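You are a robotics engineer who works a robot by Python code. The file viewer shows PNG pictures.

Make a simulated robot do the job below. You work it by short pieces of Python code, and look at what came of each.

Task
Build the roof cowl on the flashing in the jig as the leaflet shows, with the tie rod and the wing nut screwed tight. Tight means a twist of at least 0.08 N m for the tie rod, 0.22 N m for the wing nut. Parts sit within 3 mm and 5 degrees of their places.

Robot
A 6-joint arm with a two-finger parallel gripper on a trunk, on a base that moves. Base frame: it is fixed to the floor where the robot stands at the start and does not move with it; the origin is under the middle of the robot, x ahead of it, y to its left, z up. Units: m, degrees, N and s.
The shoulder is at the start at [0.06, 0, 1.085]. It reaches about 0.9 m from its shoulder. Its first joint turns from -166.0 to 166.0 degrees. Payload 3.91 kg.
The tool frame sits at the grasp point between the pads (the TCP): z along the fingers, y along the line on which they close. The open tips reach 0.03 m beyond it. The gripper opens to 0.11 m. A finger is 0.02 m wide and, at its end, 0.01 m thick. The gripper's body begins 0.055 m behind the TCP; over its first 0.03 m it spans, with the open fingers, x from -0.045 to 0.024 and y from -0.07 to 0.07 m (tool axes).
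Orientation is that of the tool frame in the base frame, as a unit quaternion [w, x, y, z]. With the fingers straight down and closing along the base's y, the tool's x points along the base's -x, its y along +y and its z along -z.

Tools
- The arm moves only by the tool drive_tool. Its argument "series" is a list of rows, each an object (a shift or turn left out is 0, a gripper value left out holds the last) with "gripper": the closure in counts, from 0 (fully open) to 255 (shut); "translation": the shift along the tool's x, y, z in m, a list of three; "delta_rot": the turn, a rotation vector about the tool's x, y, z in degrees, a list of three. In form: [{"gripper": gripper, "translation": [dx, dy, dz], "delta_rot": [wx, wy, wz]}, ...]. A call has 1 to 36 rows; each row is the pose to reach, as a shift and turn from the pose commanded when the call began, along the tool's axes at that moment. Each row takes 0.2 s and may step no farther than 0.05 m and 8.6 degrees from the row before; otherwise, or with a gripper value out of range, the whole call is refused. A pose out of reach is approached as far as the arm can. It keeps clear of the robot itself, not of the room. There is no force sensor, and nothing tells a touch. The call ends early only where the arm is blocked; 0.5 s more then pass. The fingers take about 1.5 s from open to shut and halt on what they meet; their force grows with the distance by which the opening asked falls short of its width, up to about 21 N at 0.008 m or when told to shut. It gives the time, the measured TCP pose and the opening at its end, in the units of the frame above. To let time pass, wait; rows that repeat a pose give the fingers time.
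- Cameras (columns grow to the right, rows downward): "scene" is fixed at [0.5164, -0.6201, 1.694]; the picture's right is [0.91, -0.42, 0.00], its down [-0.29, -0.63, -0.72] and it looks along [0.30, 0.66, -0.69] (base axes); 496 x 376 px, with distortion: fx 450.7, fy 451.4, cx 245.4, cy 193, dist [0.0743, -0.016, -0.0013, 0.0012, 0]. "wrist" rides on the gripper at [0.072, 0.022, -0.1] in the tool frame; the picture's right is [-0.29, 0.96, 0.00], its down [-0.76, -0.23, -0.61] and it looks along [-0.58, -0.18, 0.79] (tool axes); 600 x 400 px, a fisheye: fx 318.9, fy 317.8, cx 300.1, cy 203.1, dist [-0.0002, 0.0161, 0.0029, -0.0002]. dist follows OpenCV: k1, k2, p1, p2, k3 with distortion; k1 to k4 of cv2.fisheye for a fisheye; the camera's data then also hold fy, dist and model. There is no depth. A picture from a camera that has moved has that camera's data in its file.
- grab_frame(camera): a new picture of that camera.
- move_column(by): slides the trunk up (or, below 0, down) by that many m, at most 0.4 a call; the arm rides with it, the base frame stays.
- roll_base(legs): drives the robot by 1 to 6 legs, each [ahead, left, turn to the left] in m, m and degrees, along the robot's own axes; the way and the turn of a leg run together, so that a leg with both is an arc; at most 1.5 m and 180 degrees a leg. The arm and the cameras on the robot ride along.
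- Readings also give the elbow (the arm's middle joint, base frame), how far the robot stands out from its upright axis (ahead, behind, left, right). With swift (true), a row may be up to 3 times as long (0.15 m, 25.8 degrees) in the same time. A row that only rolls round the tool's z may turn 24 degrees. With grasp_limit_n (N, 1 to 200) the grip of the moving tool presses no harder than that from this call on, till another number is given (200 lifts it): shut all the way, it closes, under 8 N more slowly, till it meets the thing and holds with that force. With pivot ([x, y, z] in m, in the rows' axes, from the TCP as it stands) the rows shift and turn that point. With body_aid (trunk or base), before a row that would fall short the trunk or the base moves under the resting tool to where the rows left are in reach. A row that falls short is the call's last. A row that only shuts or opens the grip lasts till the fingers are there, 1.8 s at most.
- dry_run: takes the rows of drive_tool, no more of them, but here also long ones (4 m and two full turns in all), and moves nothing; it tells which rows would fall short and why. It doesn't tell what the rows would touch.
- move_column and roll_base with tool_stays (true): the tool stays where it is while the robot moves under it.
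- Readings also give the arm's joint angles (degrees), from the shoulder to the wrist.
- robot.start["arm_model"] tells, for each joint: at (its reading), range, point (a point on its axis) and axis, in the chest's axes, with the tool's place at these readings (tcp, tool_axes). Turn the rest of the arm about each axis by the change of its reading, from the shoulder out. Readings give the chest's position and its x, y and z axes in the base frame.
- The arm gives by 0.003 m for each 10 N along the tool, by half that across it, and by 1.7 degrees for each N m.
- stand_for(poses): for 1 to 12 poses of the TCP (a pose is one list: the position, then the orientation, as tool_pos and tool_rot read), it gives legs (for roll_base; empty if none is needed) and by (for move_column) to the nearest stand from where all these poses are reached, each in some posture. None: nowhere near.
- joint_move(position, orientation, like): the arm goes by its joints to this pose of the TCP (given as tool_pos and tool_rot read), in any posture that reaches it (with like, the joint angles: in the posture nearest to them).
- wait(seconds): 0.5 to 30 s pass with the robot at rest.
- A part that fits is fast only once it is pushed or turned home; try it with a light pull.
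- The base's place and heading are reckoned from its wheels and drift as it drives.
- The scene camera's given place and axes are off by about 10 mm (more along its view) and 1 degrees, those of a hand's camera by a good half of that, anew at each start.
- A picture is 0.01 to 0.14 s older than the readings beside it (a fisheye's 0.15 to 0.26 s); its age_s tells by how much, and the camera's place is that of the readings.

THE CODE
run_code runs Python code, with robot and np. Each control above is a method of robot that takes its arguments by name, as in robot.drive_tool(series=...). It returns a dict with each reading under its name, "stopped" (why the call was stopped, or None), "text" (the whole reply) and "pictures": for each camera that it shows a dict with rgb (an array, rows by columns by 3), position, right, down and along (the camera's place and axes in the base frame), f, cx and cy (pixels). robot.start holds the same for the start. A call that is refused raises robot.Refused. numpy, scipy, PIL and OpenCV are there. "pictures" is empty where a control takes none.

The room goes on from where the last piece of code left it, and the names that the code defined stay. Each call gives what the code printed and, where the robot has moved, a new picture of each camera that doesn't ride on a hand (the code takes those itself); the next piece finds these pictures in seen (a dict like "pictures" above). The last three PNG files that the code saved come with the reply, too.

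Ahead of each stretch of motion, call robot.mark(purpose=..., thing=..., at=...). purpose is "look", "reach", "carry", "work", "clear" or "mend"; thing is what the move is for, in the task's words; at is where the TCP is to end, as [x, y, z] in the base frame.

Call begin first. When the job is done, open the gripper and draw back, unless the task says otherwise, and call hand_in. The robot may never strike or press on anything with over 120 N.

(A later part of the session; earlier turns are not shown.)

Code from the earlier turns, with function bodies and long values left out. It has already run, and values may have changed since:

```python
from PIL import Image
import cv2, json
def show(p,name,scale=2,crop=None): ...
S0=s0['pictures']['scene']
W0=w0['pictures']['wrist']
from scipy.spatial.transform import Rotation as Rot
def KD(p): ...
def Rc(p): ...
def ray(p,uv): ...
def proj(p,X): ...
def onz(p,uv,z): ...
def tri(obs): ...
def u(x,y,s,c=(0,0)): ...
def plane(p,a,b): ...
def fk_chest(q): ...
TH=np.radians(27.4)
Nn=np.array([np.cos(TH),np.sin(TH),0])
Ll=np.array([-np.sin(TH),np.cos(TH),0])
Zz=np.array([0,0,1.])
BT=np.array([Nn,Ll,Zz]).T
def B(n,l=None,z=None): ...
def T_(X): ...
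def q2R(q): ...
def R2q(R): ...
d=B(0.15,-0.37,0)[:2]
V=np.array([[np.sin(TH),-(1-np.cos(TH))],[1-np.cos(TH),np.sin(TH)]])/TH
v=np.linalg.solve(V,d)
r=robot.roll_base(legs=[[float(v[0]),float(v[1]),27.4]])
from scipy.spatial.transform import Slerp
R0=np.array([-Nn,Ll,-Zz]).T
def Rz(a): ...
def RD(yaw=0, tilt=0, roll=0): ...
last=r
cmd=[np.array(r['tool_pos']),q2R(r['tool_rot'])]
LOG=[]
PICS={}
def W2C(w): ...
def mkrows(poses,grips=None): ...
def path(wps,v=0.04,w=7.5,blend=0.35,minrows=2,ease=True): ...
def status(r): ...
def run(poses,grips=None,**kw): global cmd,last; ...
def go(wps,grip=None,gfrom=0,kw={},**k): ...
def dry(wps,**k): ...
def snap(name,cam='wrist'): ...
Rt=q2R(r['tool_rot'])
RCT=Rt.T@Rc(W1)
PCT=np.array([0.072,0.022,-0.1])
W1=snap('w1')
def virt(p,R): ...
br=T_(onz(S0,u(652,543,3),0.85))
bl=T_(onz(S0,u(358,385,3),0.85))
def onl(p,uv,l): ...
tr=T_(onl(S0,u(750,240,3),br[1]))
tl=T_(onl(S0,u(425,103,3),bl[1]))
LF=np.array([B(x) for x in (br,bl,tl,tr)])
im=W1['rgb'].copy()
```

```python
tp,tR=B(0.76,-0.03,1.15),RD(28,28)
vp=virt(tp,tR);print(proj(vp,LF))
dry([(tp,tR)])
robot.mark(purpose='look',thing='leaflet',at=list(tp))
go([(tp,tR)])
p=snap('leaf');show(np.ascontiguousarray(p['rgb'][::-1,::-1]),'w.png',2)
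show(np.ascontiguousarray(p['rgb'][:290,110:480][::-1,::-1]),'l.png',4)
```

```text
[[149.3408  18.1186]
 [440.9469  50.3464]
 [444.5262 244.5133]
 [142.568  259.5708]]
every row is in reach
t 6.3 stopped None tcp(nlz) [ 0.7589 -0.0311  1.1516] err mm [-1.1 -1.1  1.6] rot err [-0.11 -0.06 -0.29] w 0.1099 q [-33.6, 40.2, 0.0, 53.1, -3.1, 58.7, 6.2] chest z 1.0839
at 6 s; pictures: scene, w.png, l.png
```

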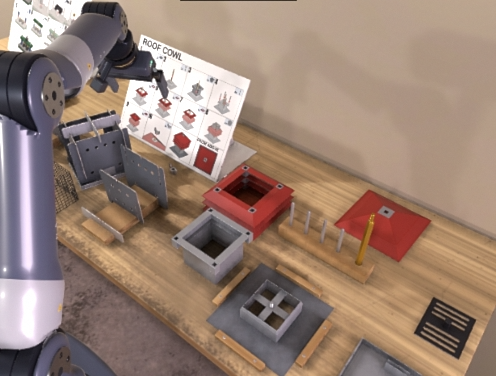

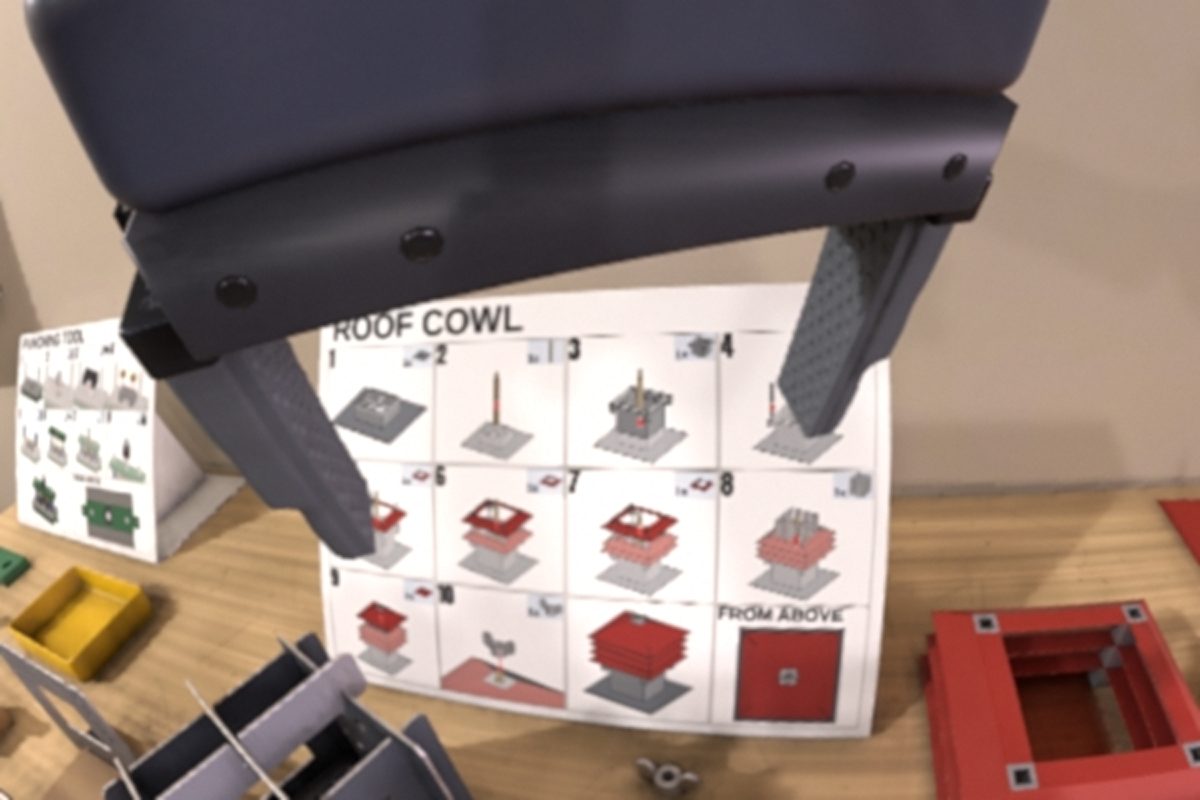

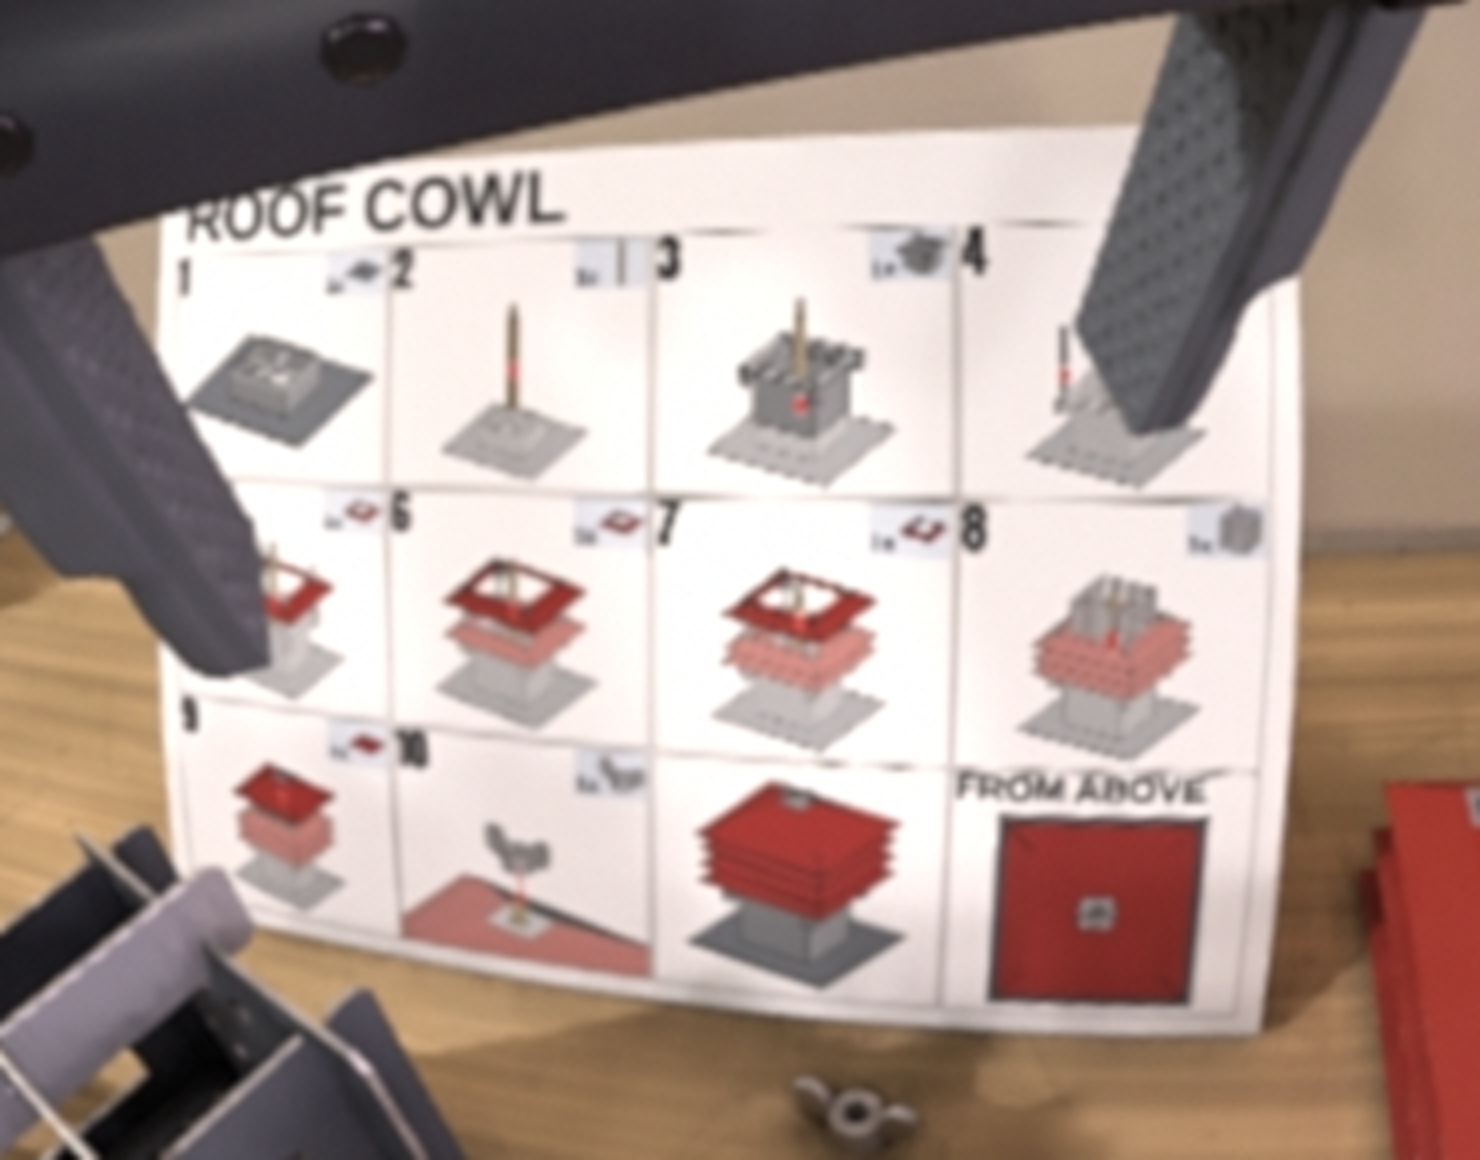

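```python
F=np.ascontiguousarray(PICS['leaf']['rgb'][::-1,::-1])
show(F,'a.png',10,(280,225,440,365));show(F,'b.png',10,(165,280,290,360));show(F,'c.png',8,(450,285,600,400))
p=PICS['leaf'];print(p['position']-(p['cmd'][0]+p['cmd'][1]@PCT),p['position']-(p['meas'][0]+p['meas'][1]@PCT))
print(last['text'])
```

```text
[ 0.0004 -0.0009  0.0001] [ 0.0014  0.0001 -0.0014]
t: 6.3
tool_pos: [0.6881, 0.3216, 1.1516]
tool_rot: [0.215, -0.449, 0.86, 0.111]
grip_width: 0.1099
joint angles: [-33.6, 40.2, 0.0, 53.1, -3.1, 58.7, 6.2]
elbow: [0.4697, -0.0491, 1.3796]
joints allow a turn about the tool's z of: [160.0, -170.0]
trunk travel left (down, up): [-0.525, 0.065]
robot x, y, heading: [0.3101, -0.2631, 26.6]
stands out: [0.651, 0.296, 0.417, 0.296]
chest position: [0.3102, -0.2599, 1.0839]
chest axes: [[0.8918, 0.4524, -0.0008], [-0.4524, 0.8918, -0.0011], [0.0002, 0.0013, 1.0]]
at 6 s; pictures: a.png, b.png, c.png
```

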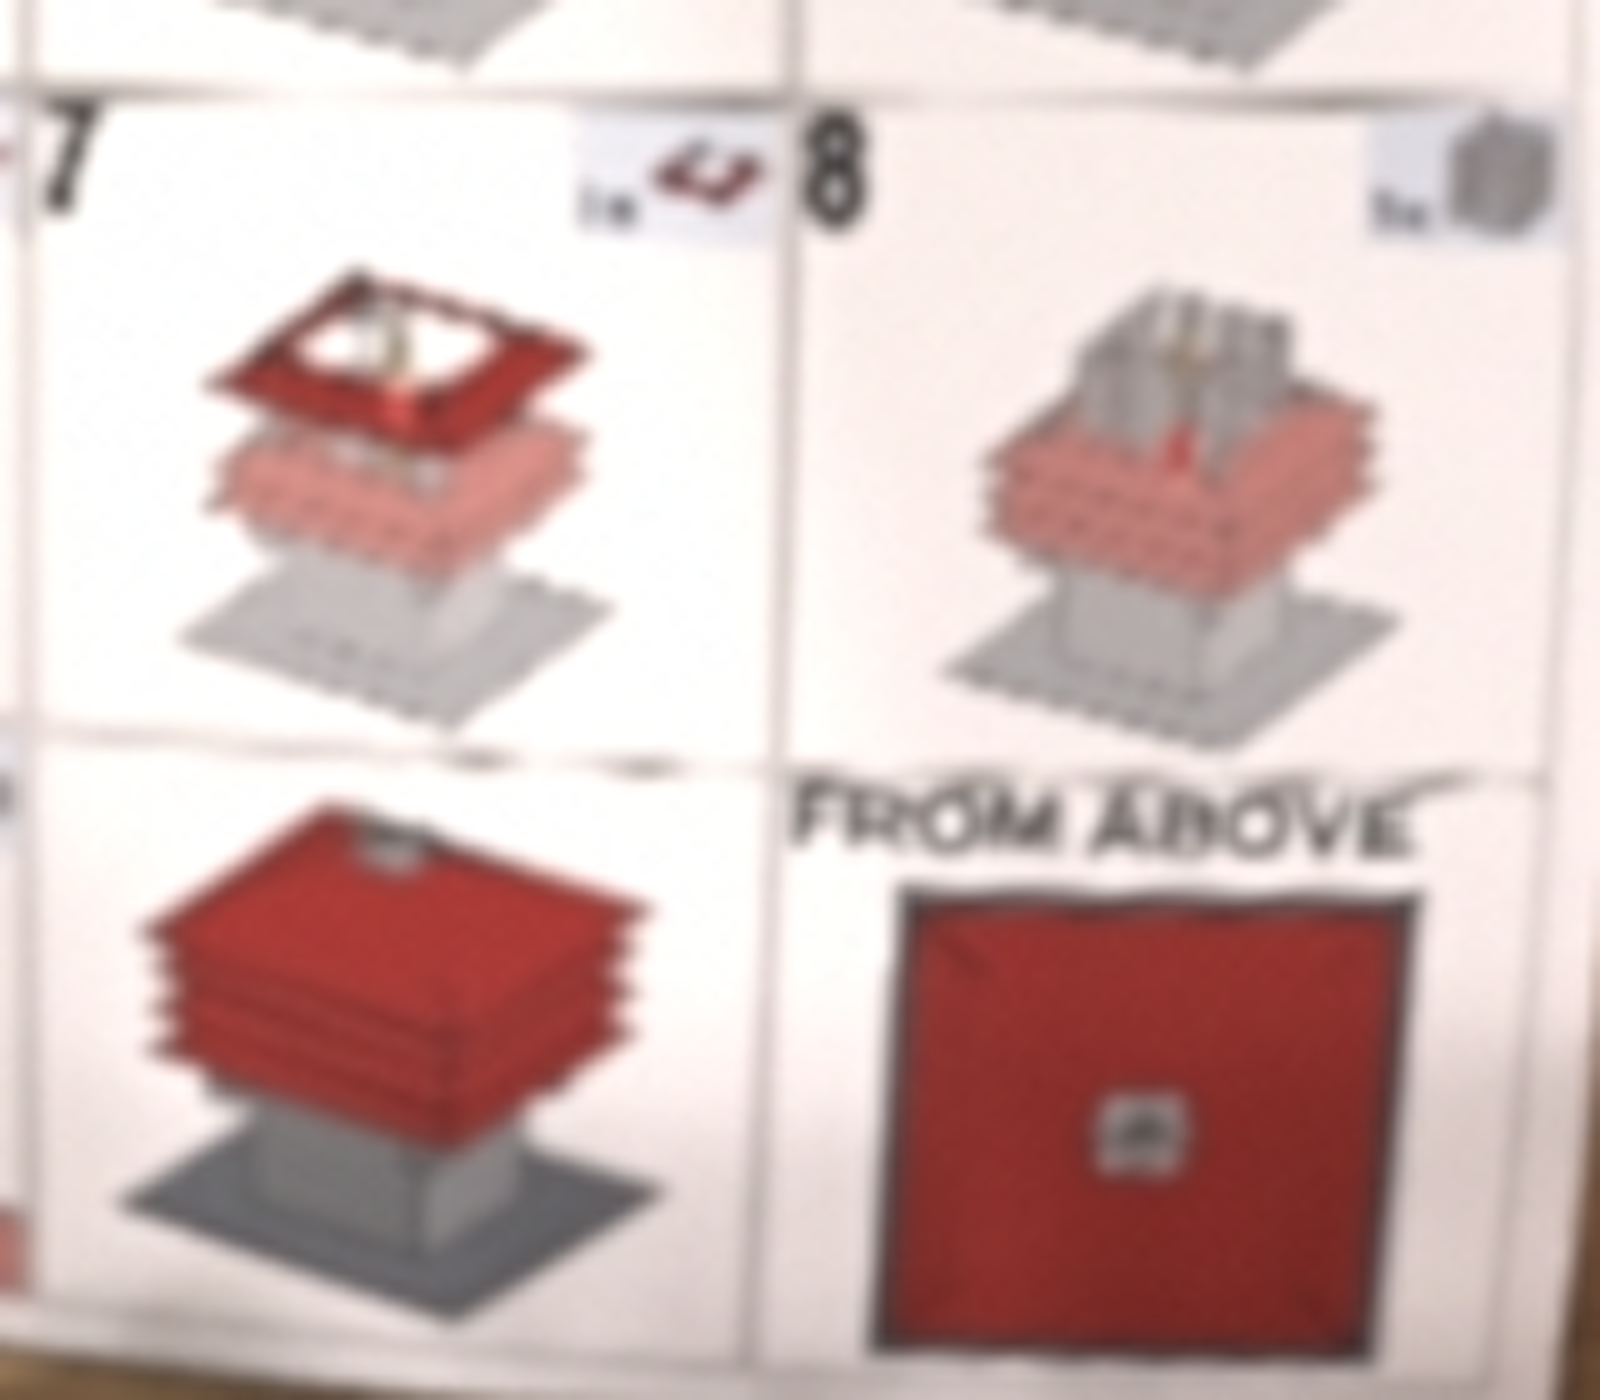

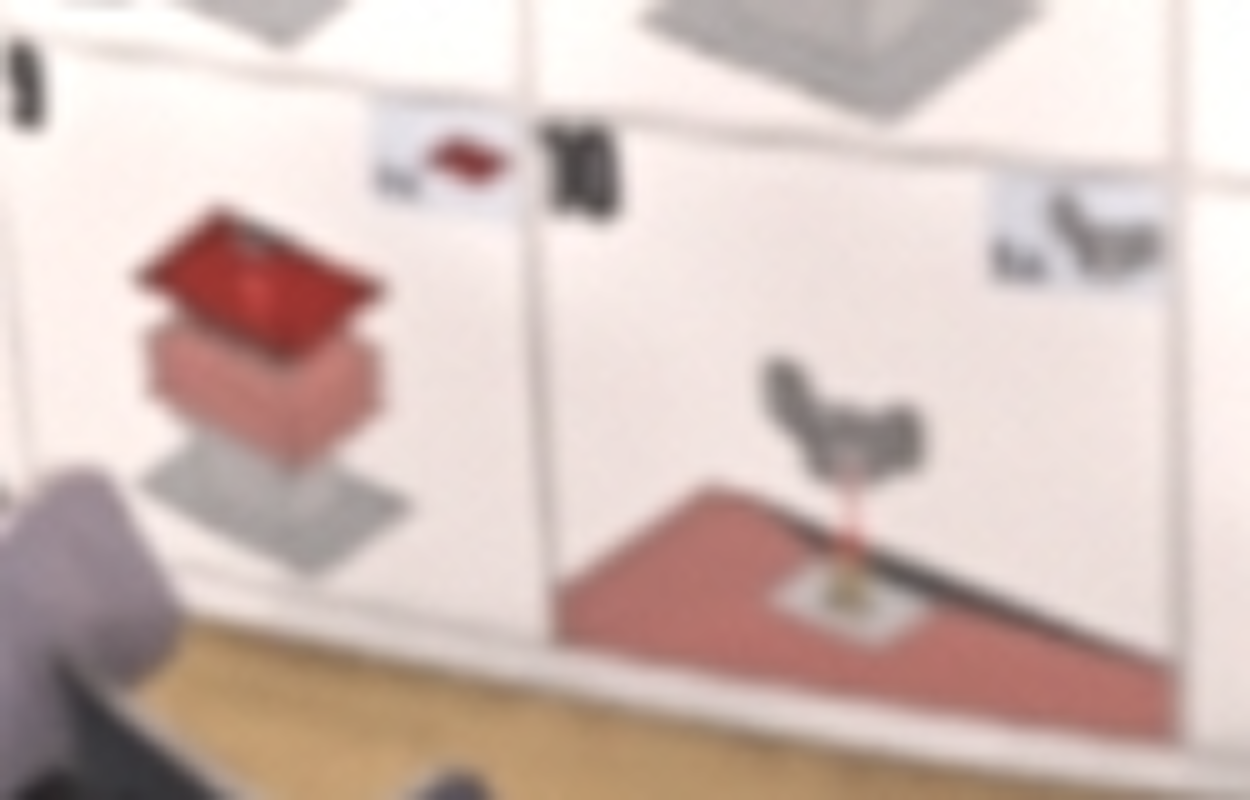

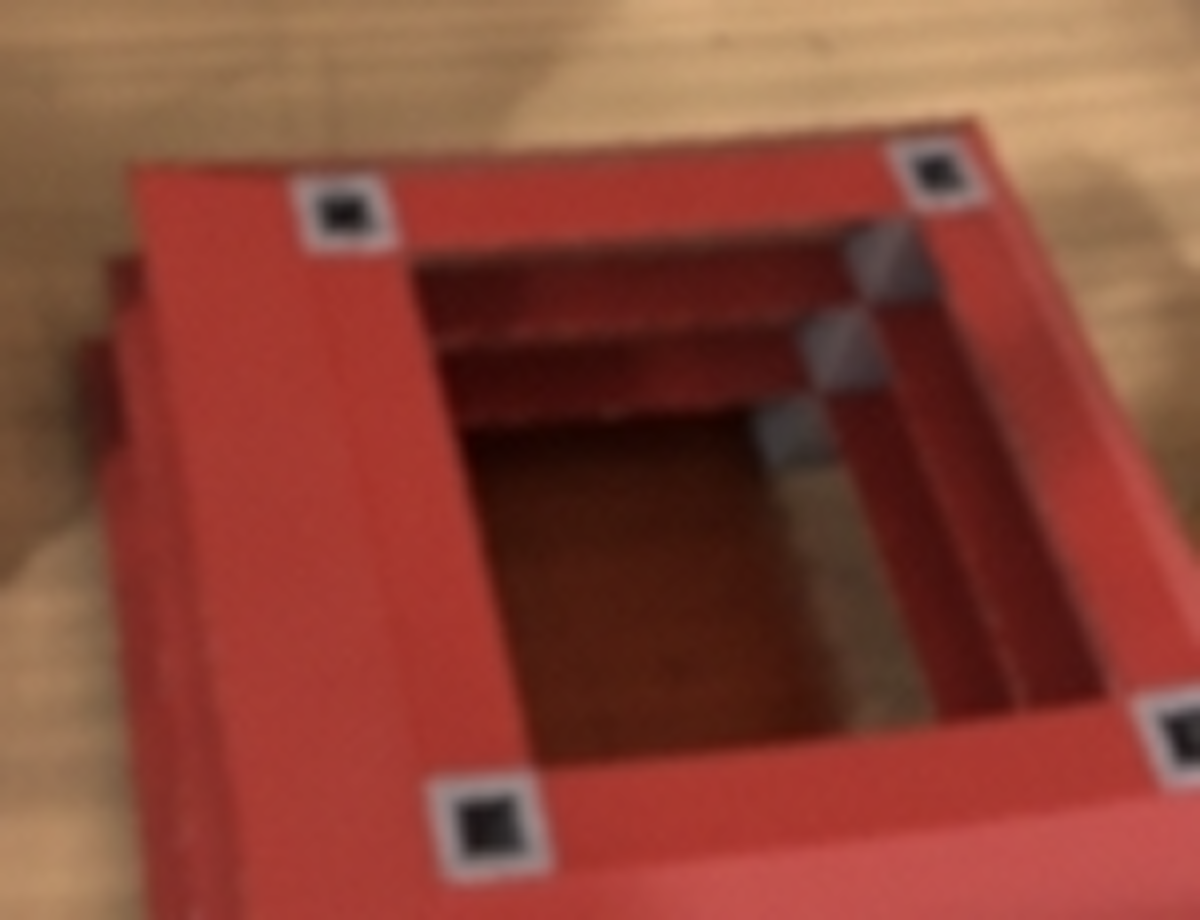

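```python
def toolcam(pc=None,R=None):
    pc=PCT if pc is None else pc;R=RCT if R is None else R
    q=dict(W1);q.update(position=pc,right=R[:,0],down=R[:,1],along=R[:,2]);return q
print(proj(toolcam(),[[0.01,0.055,0.03],[-0.01,0.055,0.03],[0.01,-0.055,0.03],[-0.01,-0.055,0.03],[0,0,0],[0,0,0.03]]))
def grid(im,name,crop,s,pts=[],lines=[],step=10,gamma=1.0):
    im=im['rgb'] if isinstance(im,dict) else im
    crop=[int(max(0,crop[0])),int(max(0,crop[1])),int(min(im.shape[1],crop[2])),int(min(im.shape[0],crop[3]))]
    a=im[crop[1]:crop[3],crop[0]:crop[2]]
    if gamma!=1: a=(255*(a/255.)**gamma).astype(np.uint8)
    a=cv2.resize(a,None,fx=s,fy=s,interpolation=cv2.INTER_CUBIC)
    f=lambda q:(int(round((q[0]-crop[0]+.5)*s-.5)),int(round((q[1]-crop[1]+.5)*s-.5)))
    for x in range(-(-crop[0]//step)*step,crop[2],step):
        X=f((x,0))[0];cv2.line(a,(X,0),(X,8),(255,255,0),1);cv2.putText(a,str(x),(X-12,20),0,0.4,(255,255,0),1)
    for y in range(-(-crop[1]//step)*step,crop[3],step):
        Y=f((0,y))[1];cv2.line(a,(0,Y),(8,Y),(255,255,0),1);cv2.putText(a,str(y),(10,Y+4),0,0.4,(255,255,0),1)
    for q in pts: cv2.drawMarker(a,f(q),(0,255,0),0,9,1)
    for l in lines: cv2.polylines(a,[np.array([f(q) for q in l],np.int32)],False,(0,255,255),1,cv2.LINE_AA)
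    if name: Image.fromarray(a).save(name)
    return a
fp=proj(toolcam(),[[0.01,0.055,0.03],[-0.01,0.055,0.03],[0.01,-0.055,0.03],[-0.01,-0.055,0.03]])
grid(PICS['leaf'],'a.png',(400,105,540,245),8,fp,gamma=0.7);grid(PICS['leaf'],'b.png',(100,165,230,300),8,fp,gamma=0.7)
```

```text
[[411.2062 115.7916]
 [415.8581 153.212 ]
 [189.3256 175.1227]
 [206.5153 205.2631]
 [300.0282 200.953 ]
 [300.1614 162.6918]]
at 6 s; pictures: a.png, b.png
```

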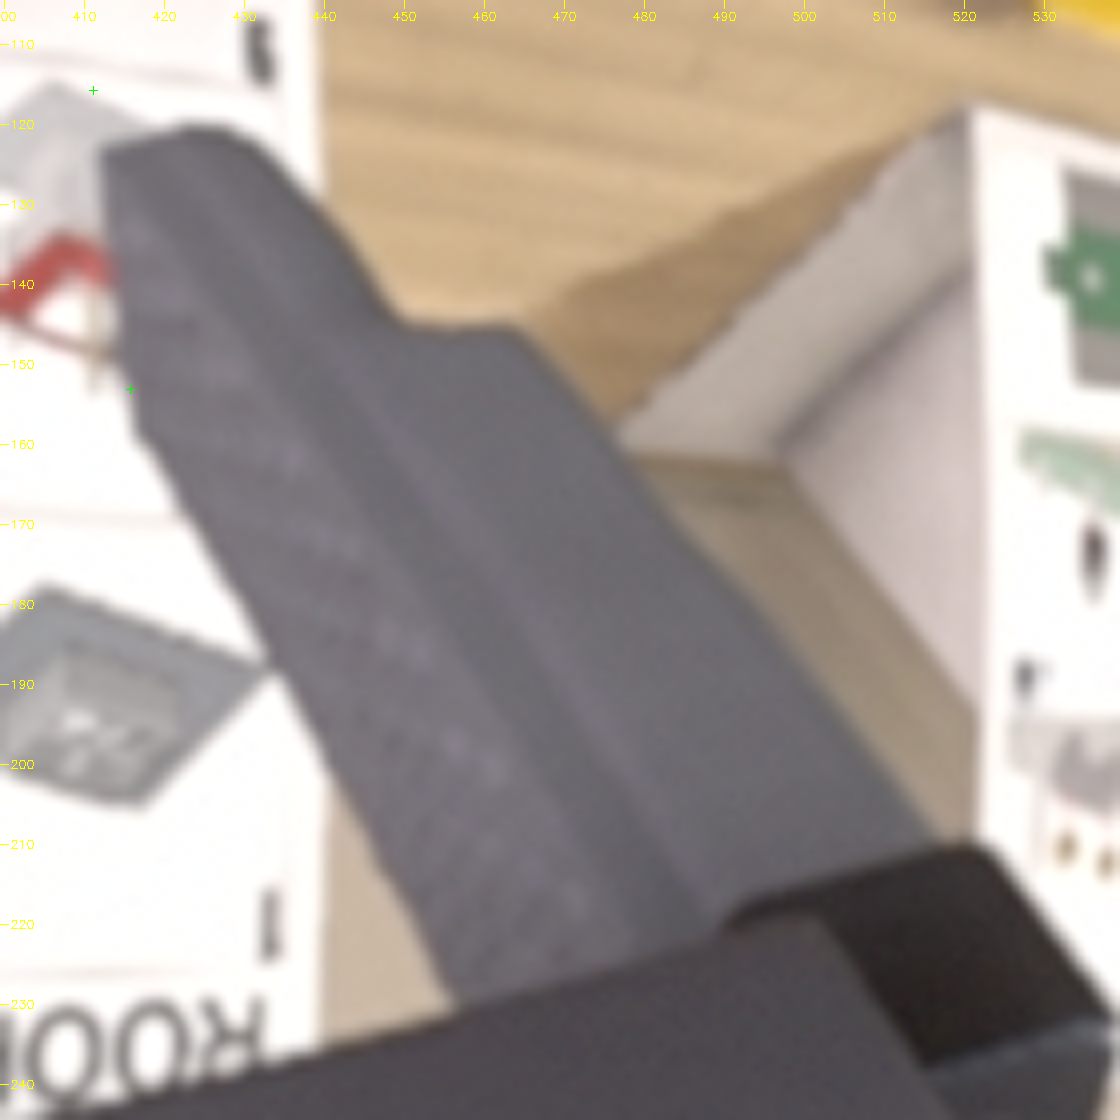

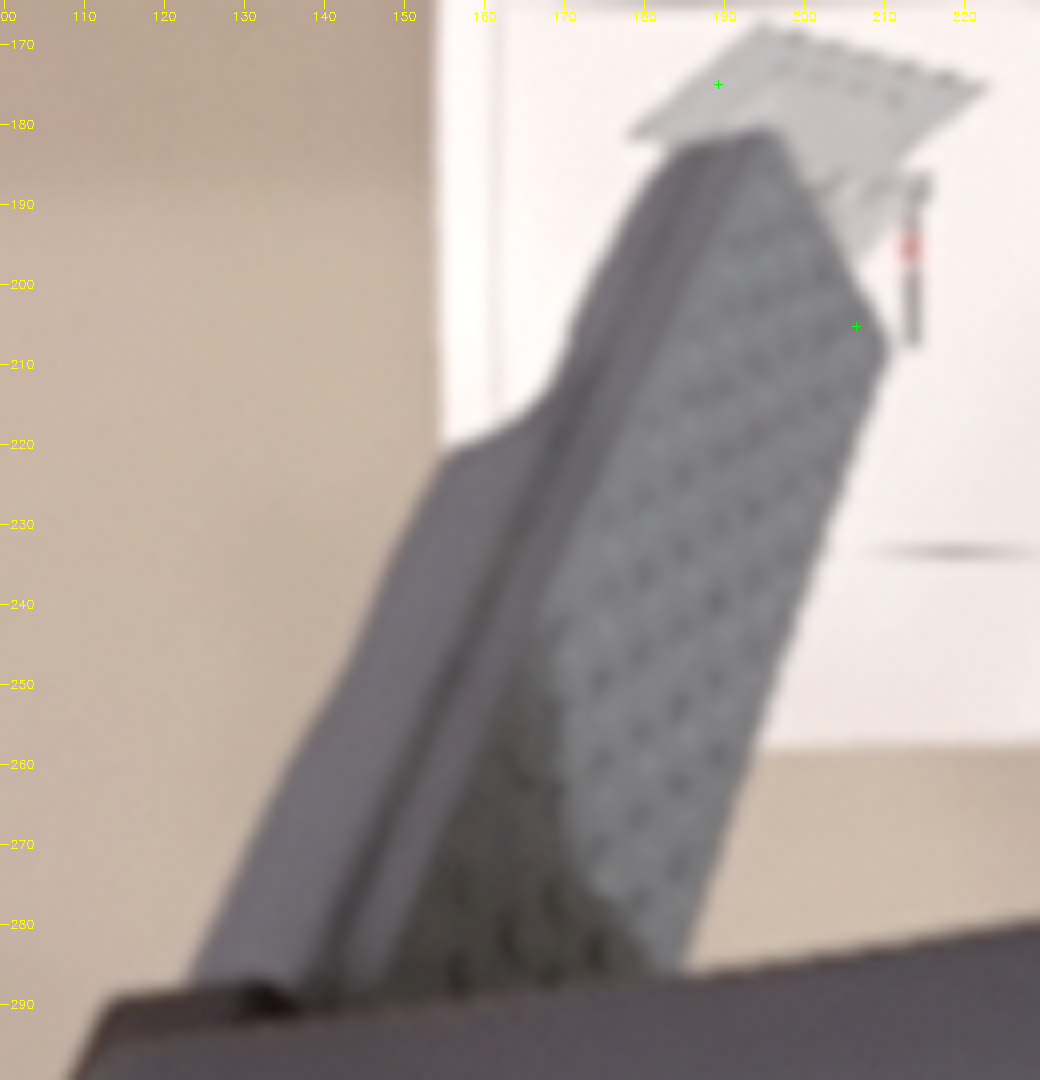

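```python
def vert(p,uv,X):
    d=ray(p,uv);t=((X-p['position'])[:2]@d[:2])/(d[:2]@d[:2]);return p['position']+d*t
rb=onz(S0,u(710,752,8,(270,170)),0.875);print(T_(rb),T_(vert(S0,u(825,345,8,(270,170)),rb)),T_(vert(S0,u(808,415,8,(270,170)),rb)))
for a,b in [((168,437),(185,258)),((288,507),(313,326)),((415,578),(443,398)),((547,652),(583,468))]:
    x=onz(S0,u(*a,8,(270,170)),0.875);print(T_(x),T_(vert(S0,u(*b,8,(270,170)),x)))
tp,tR=B(0.76,-0.36,1.13),RD(12,12)
robot.mark(purpose='reach',thing='tie rod',at=list(rb*[1,1,0]+[0,0,0.99]))
go([(tp,tR)])
p=snap('v1');show(p,'w.png',2)
```

```text
[ 0.8241 -0.6018  0.875 ] [ 0.8242 -0.6022  1.0399] [ 0.8243 -0.6028  1.0145]
[ 0.8298 -0.4159  0.875 ] [ 0.8296 -0.4156  0.9521]
[ 0.8283 -0.46    0.875 ] [ 0.8283 -0.46    0.9529]
[ 0.8279 -0.5042  0.875 ] [ 0.8275 -0.5032  0.9522]
[ 0.8274 -0.5484  0.875 ] [ 0.827  -0.5472  0.9538]
t 9.1 stopped None tcp(nlz) [ 0.762  -0.3642  1.1316] err mm [ 2.  -4.2  1.6] rot err [-0.13  0.07 -0.07] w 0.1099 q [-0.8, 33.4, 0.0, 64.0, 2.4, 71.0, -12.2] chest z 1.0839
at 9 s; pictures: scene, w.png
```

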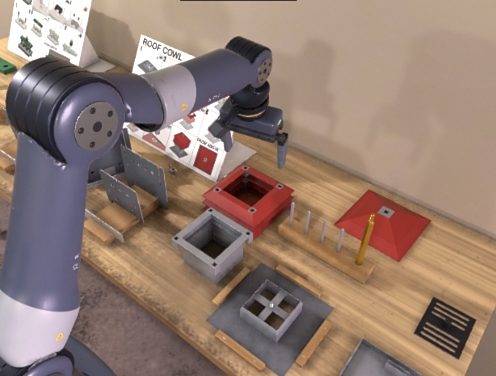

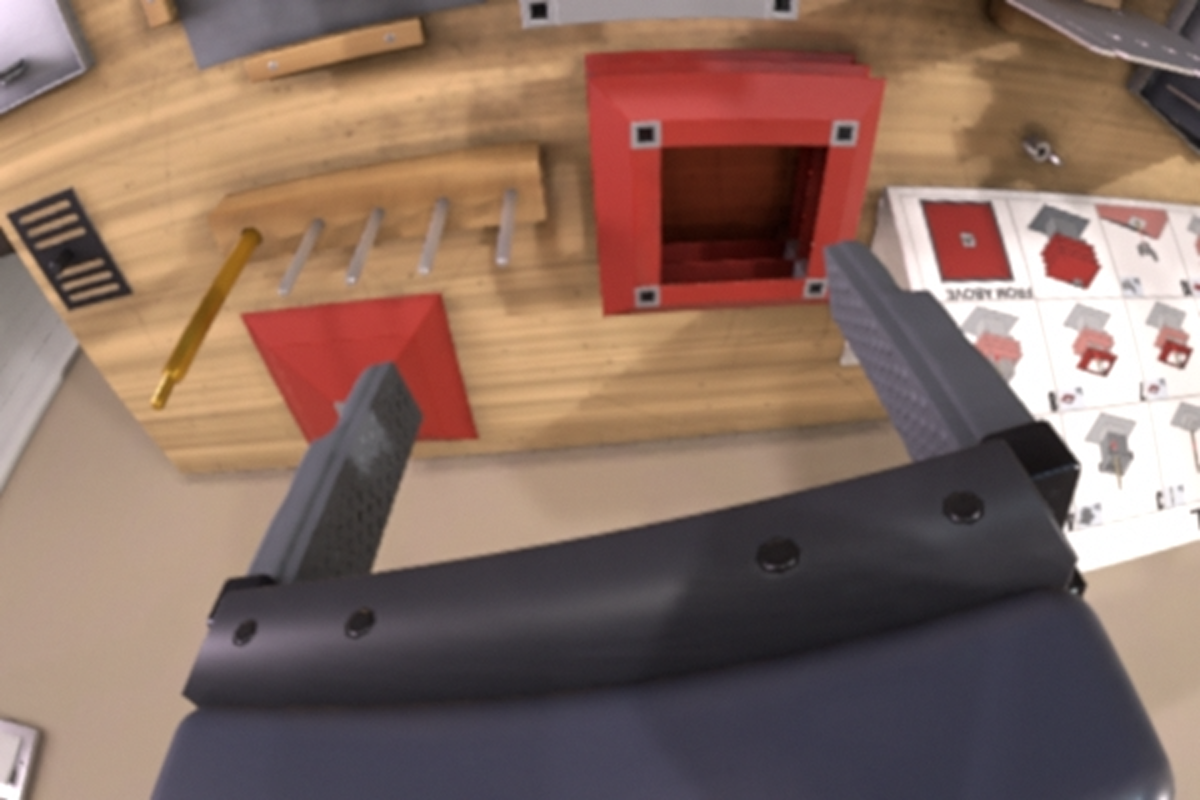

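```python
def chestT(r):
    T=np.eye(4);T[:3,:3]=np.array(r['chest axes']).T;T[:3,3]=r['chest position'];return T
RR={'w1':r,'leaf':LOG[0][1],'v1':LOG[1][1]}
RCT0=np.array([[-1,0,0],[0,1,0],[0,0,-1.]]).T@Rc(W0)
print(RCT0.T)
def cmp(name,rr):
    p=PICS[name];c=p['cmd']
    Rcam=Rc(p)@RCT0.T;pcam=p['position']-Rcam@PCT
    F=chestT(rr)@fk_chest(p['q'])
    for n,(a,b) in dict(meas=p['meas'],cam=(pcam,Rcam),fk=(F[:3,3],F[:3,:3])).items():
        print(name,n,np.round(T_(a-c[0])*1e3,1),np.round(np.degrees(T_(Rot.from_matrix(b@c[1].T).as_rotvec())),2))
    print('  chest',rr['chest position'],rr['chest axes'][0],rr['chest axes'][2],rr['robot x, y, heading'])
for k in RR: cmp(k,RR[k])
p2=robot.grab_frame(camera='wrist');print(p2['text'],p2['taken']);p2=p2['pictures']['wrist'];print(p2['position'],PICS['v1']['position'],np.abs(p2['rgb'].astype(int)-PICS['v1']['rgb']).mean())
```

```text
[[-0.2897  0.9572 -0.0002]
 [-0.76   -0.2302 -0.6079]
 [-0.5818 -0.1759  0.7941]]
w1 meas [0. 0. 0.] [0. 0. 0.]
w1 cam [-1.7 -2.   0.5] [-0.09  0.1   0.02]
w1 fk [ 0.1 -1.8  0.9] [-0.02 -0.01 -0.  ]
  chest [0.3112, -0.2603, 1.0845] [0.8917, 0.4526, -0.0002] [-0.0001, 0.0006, 1.0] [0.3102, -0.2631, 26.6]
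leaf meas [-1.1 -1.1  1.6] [-0.11 -0.06 -0.29]
leaf cam [ 0.2 -1.5  0.4] [-0.14 -0.18 -0.19]
leaf fk [-1.6 -1.8  0.9] [-0.13 -0.2  -0.19]
  chest [0.3102, -0.2599, 1.0839] [0.8918, 0.4524, -0.0008] [0.0002, 0.0013, 1.0] [0.3101, -0.2631, 26.6]
v1 meas [ 2.  -4.2  1.6] [-0.13  0.07 -0.07]
v1 cam [ 2.8 -3.7  0.5] [-0.11  0.1  -0.05]
v1 fk [ 1.4 -4.1  0.4] [-0.15  0.17 -0.06]
  chest [0.3106, -0.2604, 1.0839] [0.8918, 0.4524, -0.0009] [0.0006, 0.0008, 1.0] [0.3101, -0.2631, 26.6]
taken 
[ 0.7602 -0.0125  1.2135] [ 0.7602 -0.0125  1.2135] 2.6112208333333333
at 9 s; pictures: none, as the robot has not moved
```

```python
RR={k:{a:b for a,b in v.items() if a!='pictures'} for k,v in RR.items()}
for k in RR: PICS[k]['r']=RR[k]
_snap=snap
def snap(name,cam='wrist'):
    p=_snap(name,cam);p['r']={a:b for a,b in last.items() if a!='pictures'};return p
tp,tR=B(0.815,-0.60,1.10),RD(0,0)
dry([(tp,tR)])
go([(tp,tR)],grip=W2C(0.05))
p=snap('v2');show(p,'w.png',2);cmp('v2',last)
```

```text
every row is in reach
t 11.8 stopped None tcp(nlz) [ 0.8145 -0.5984  1.1011] err mm [-0.5  1.6  1.1] rot err [ 0.22 -0.05  0.03] w 0.0499 q [20.0, 60.3, 0.0, 21.9, 0.2, 97.8, -20.5] chest z 1.086
v2 meas [-0.5  1.6  1.1] [ 0.22 -0.05  0.03]
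v2 cam [-0.4  1.2  1.9] [ 0.16 -0.04  0.05]
v2 fk [-0.1  1.5  2.8] [ 0.2  -0.02  0.03]
  chest [0.3119, -0.2603, 1.086] [0.8918, 0.4524, -0.0012] [0.0011, 0.0005, 1.0] [0.3101, -0.2631, 26.6]
at 12 s; pictures: scene, w.png
```

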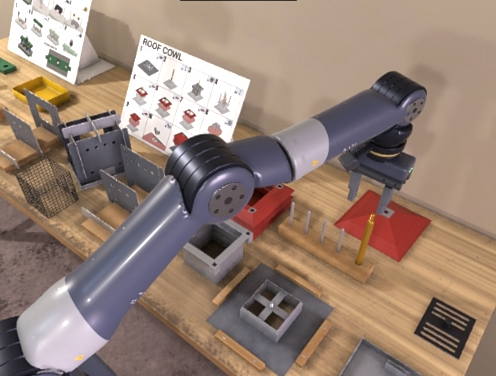

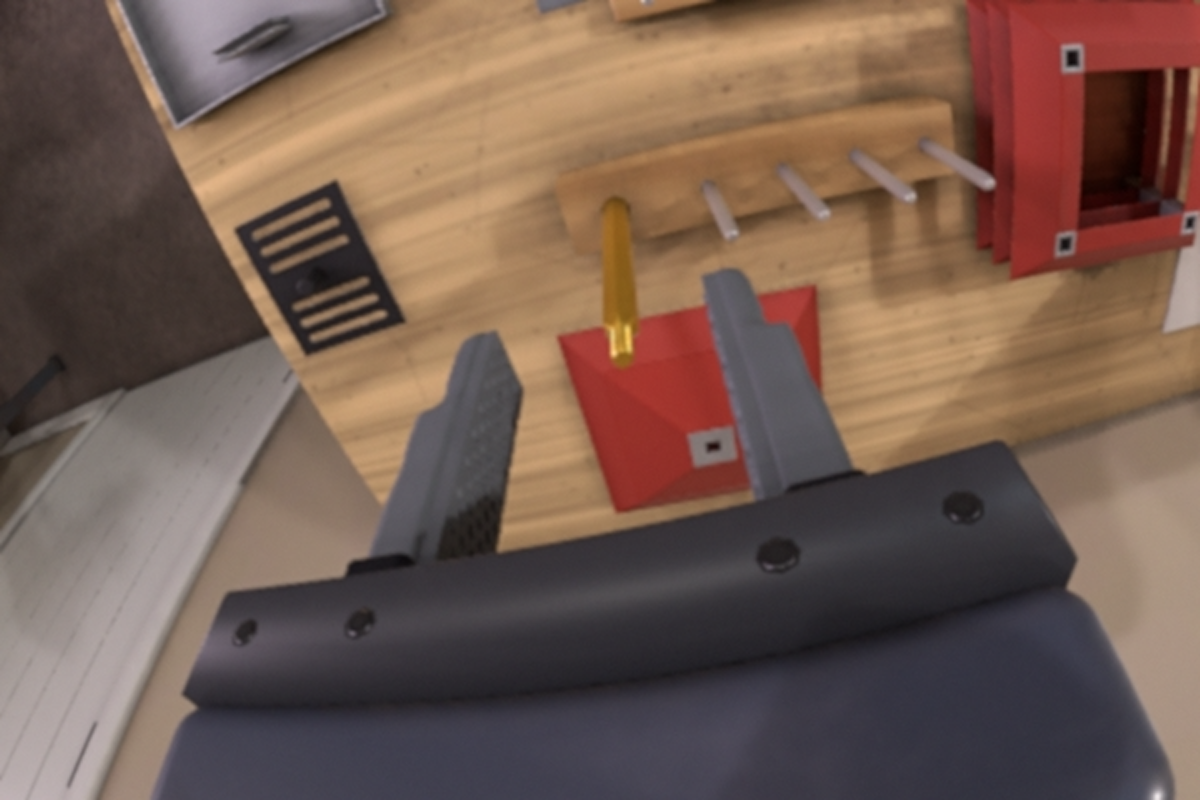

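```python
def avgframe(cam,n=4):
    ps=[robot.grab_frame(camera=cam)['pictures'][cam] for _ in range(n)]
    p=dict(ps[-1]);p['rgbf']=np.mean([q['rgb'].astype(np.float32) for q in ps],0);p['rgb']=np.clip(p['rgbf']+.5,0,255).astype(np.uint8);return p
def snap(name,cam='wrist',n=4):
    p=avgframe(cam,n)
    p['cmd']=(cmd[0].copy(),cmd[1].copy()); p['meas']=(np.array(last['tool_pos']),q2R(last['tool_rot'])); p['q']=last['joint angles'];p['w']=last['grip_width']
    p['r']={a:b for a,b in last.items() if a!='pictures'}
    PICS[name]=p; return p
snap('v2');snap('s2','scene');PICS['s0']=S0
grid(PICS['v2'],'a.png',(265,80,425,270),6,gamma=0.9)
grid(PICS['v1'],'b.png',(60,60,290,230),6)
grid(PICS['w1'],'c.png',(135,50,365,250),6)
```

```text
at 12 s; pictures: a.png, b.png, c.png
```

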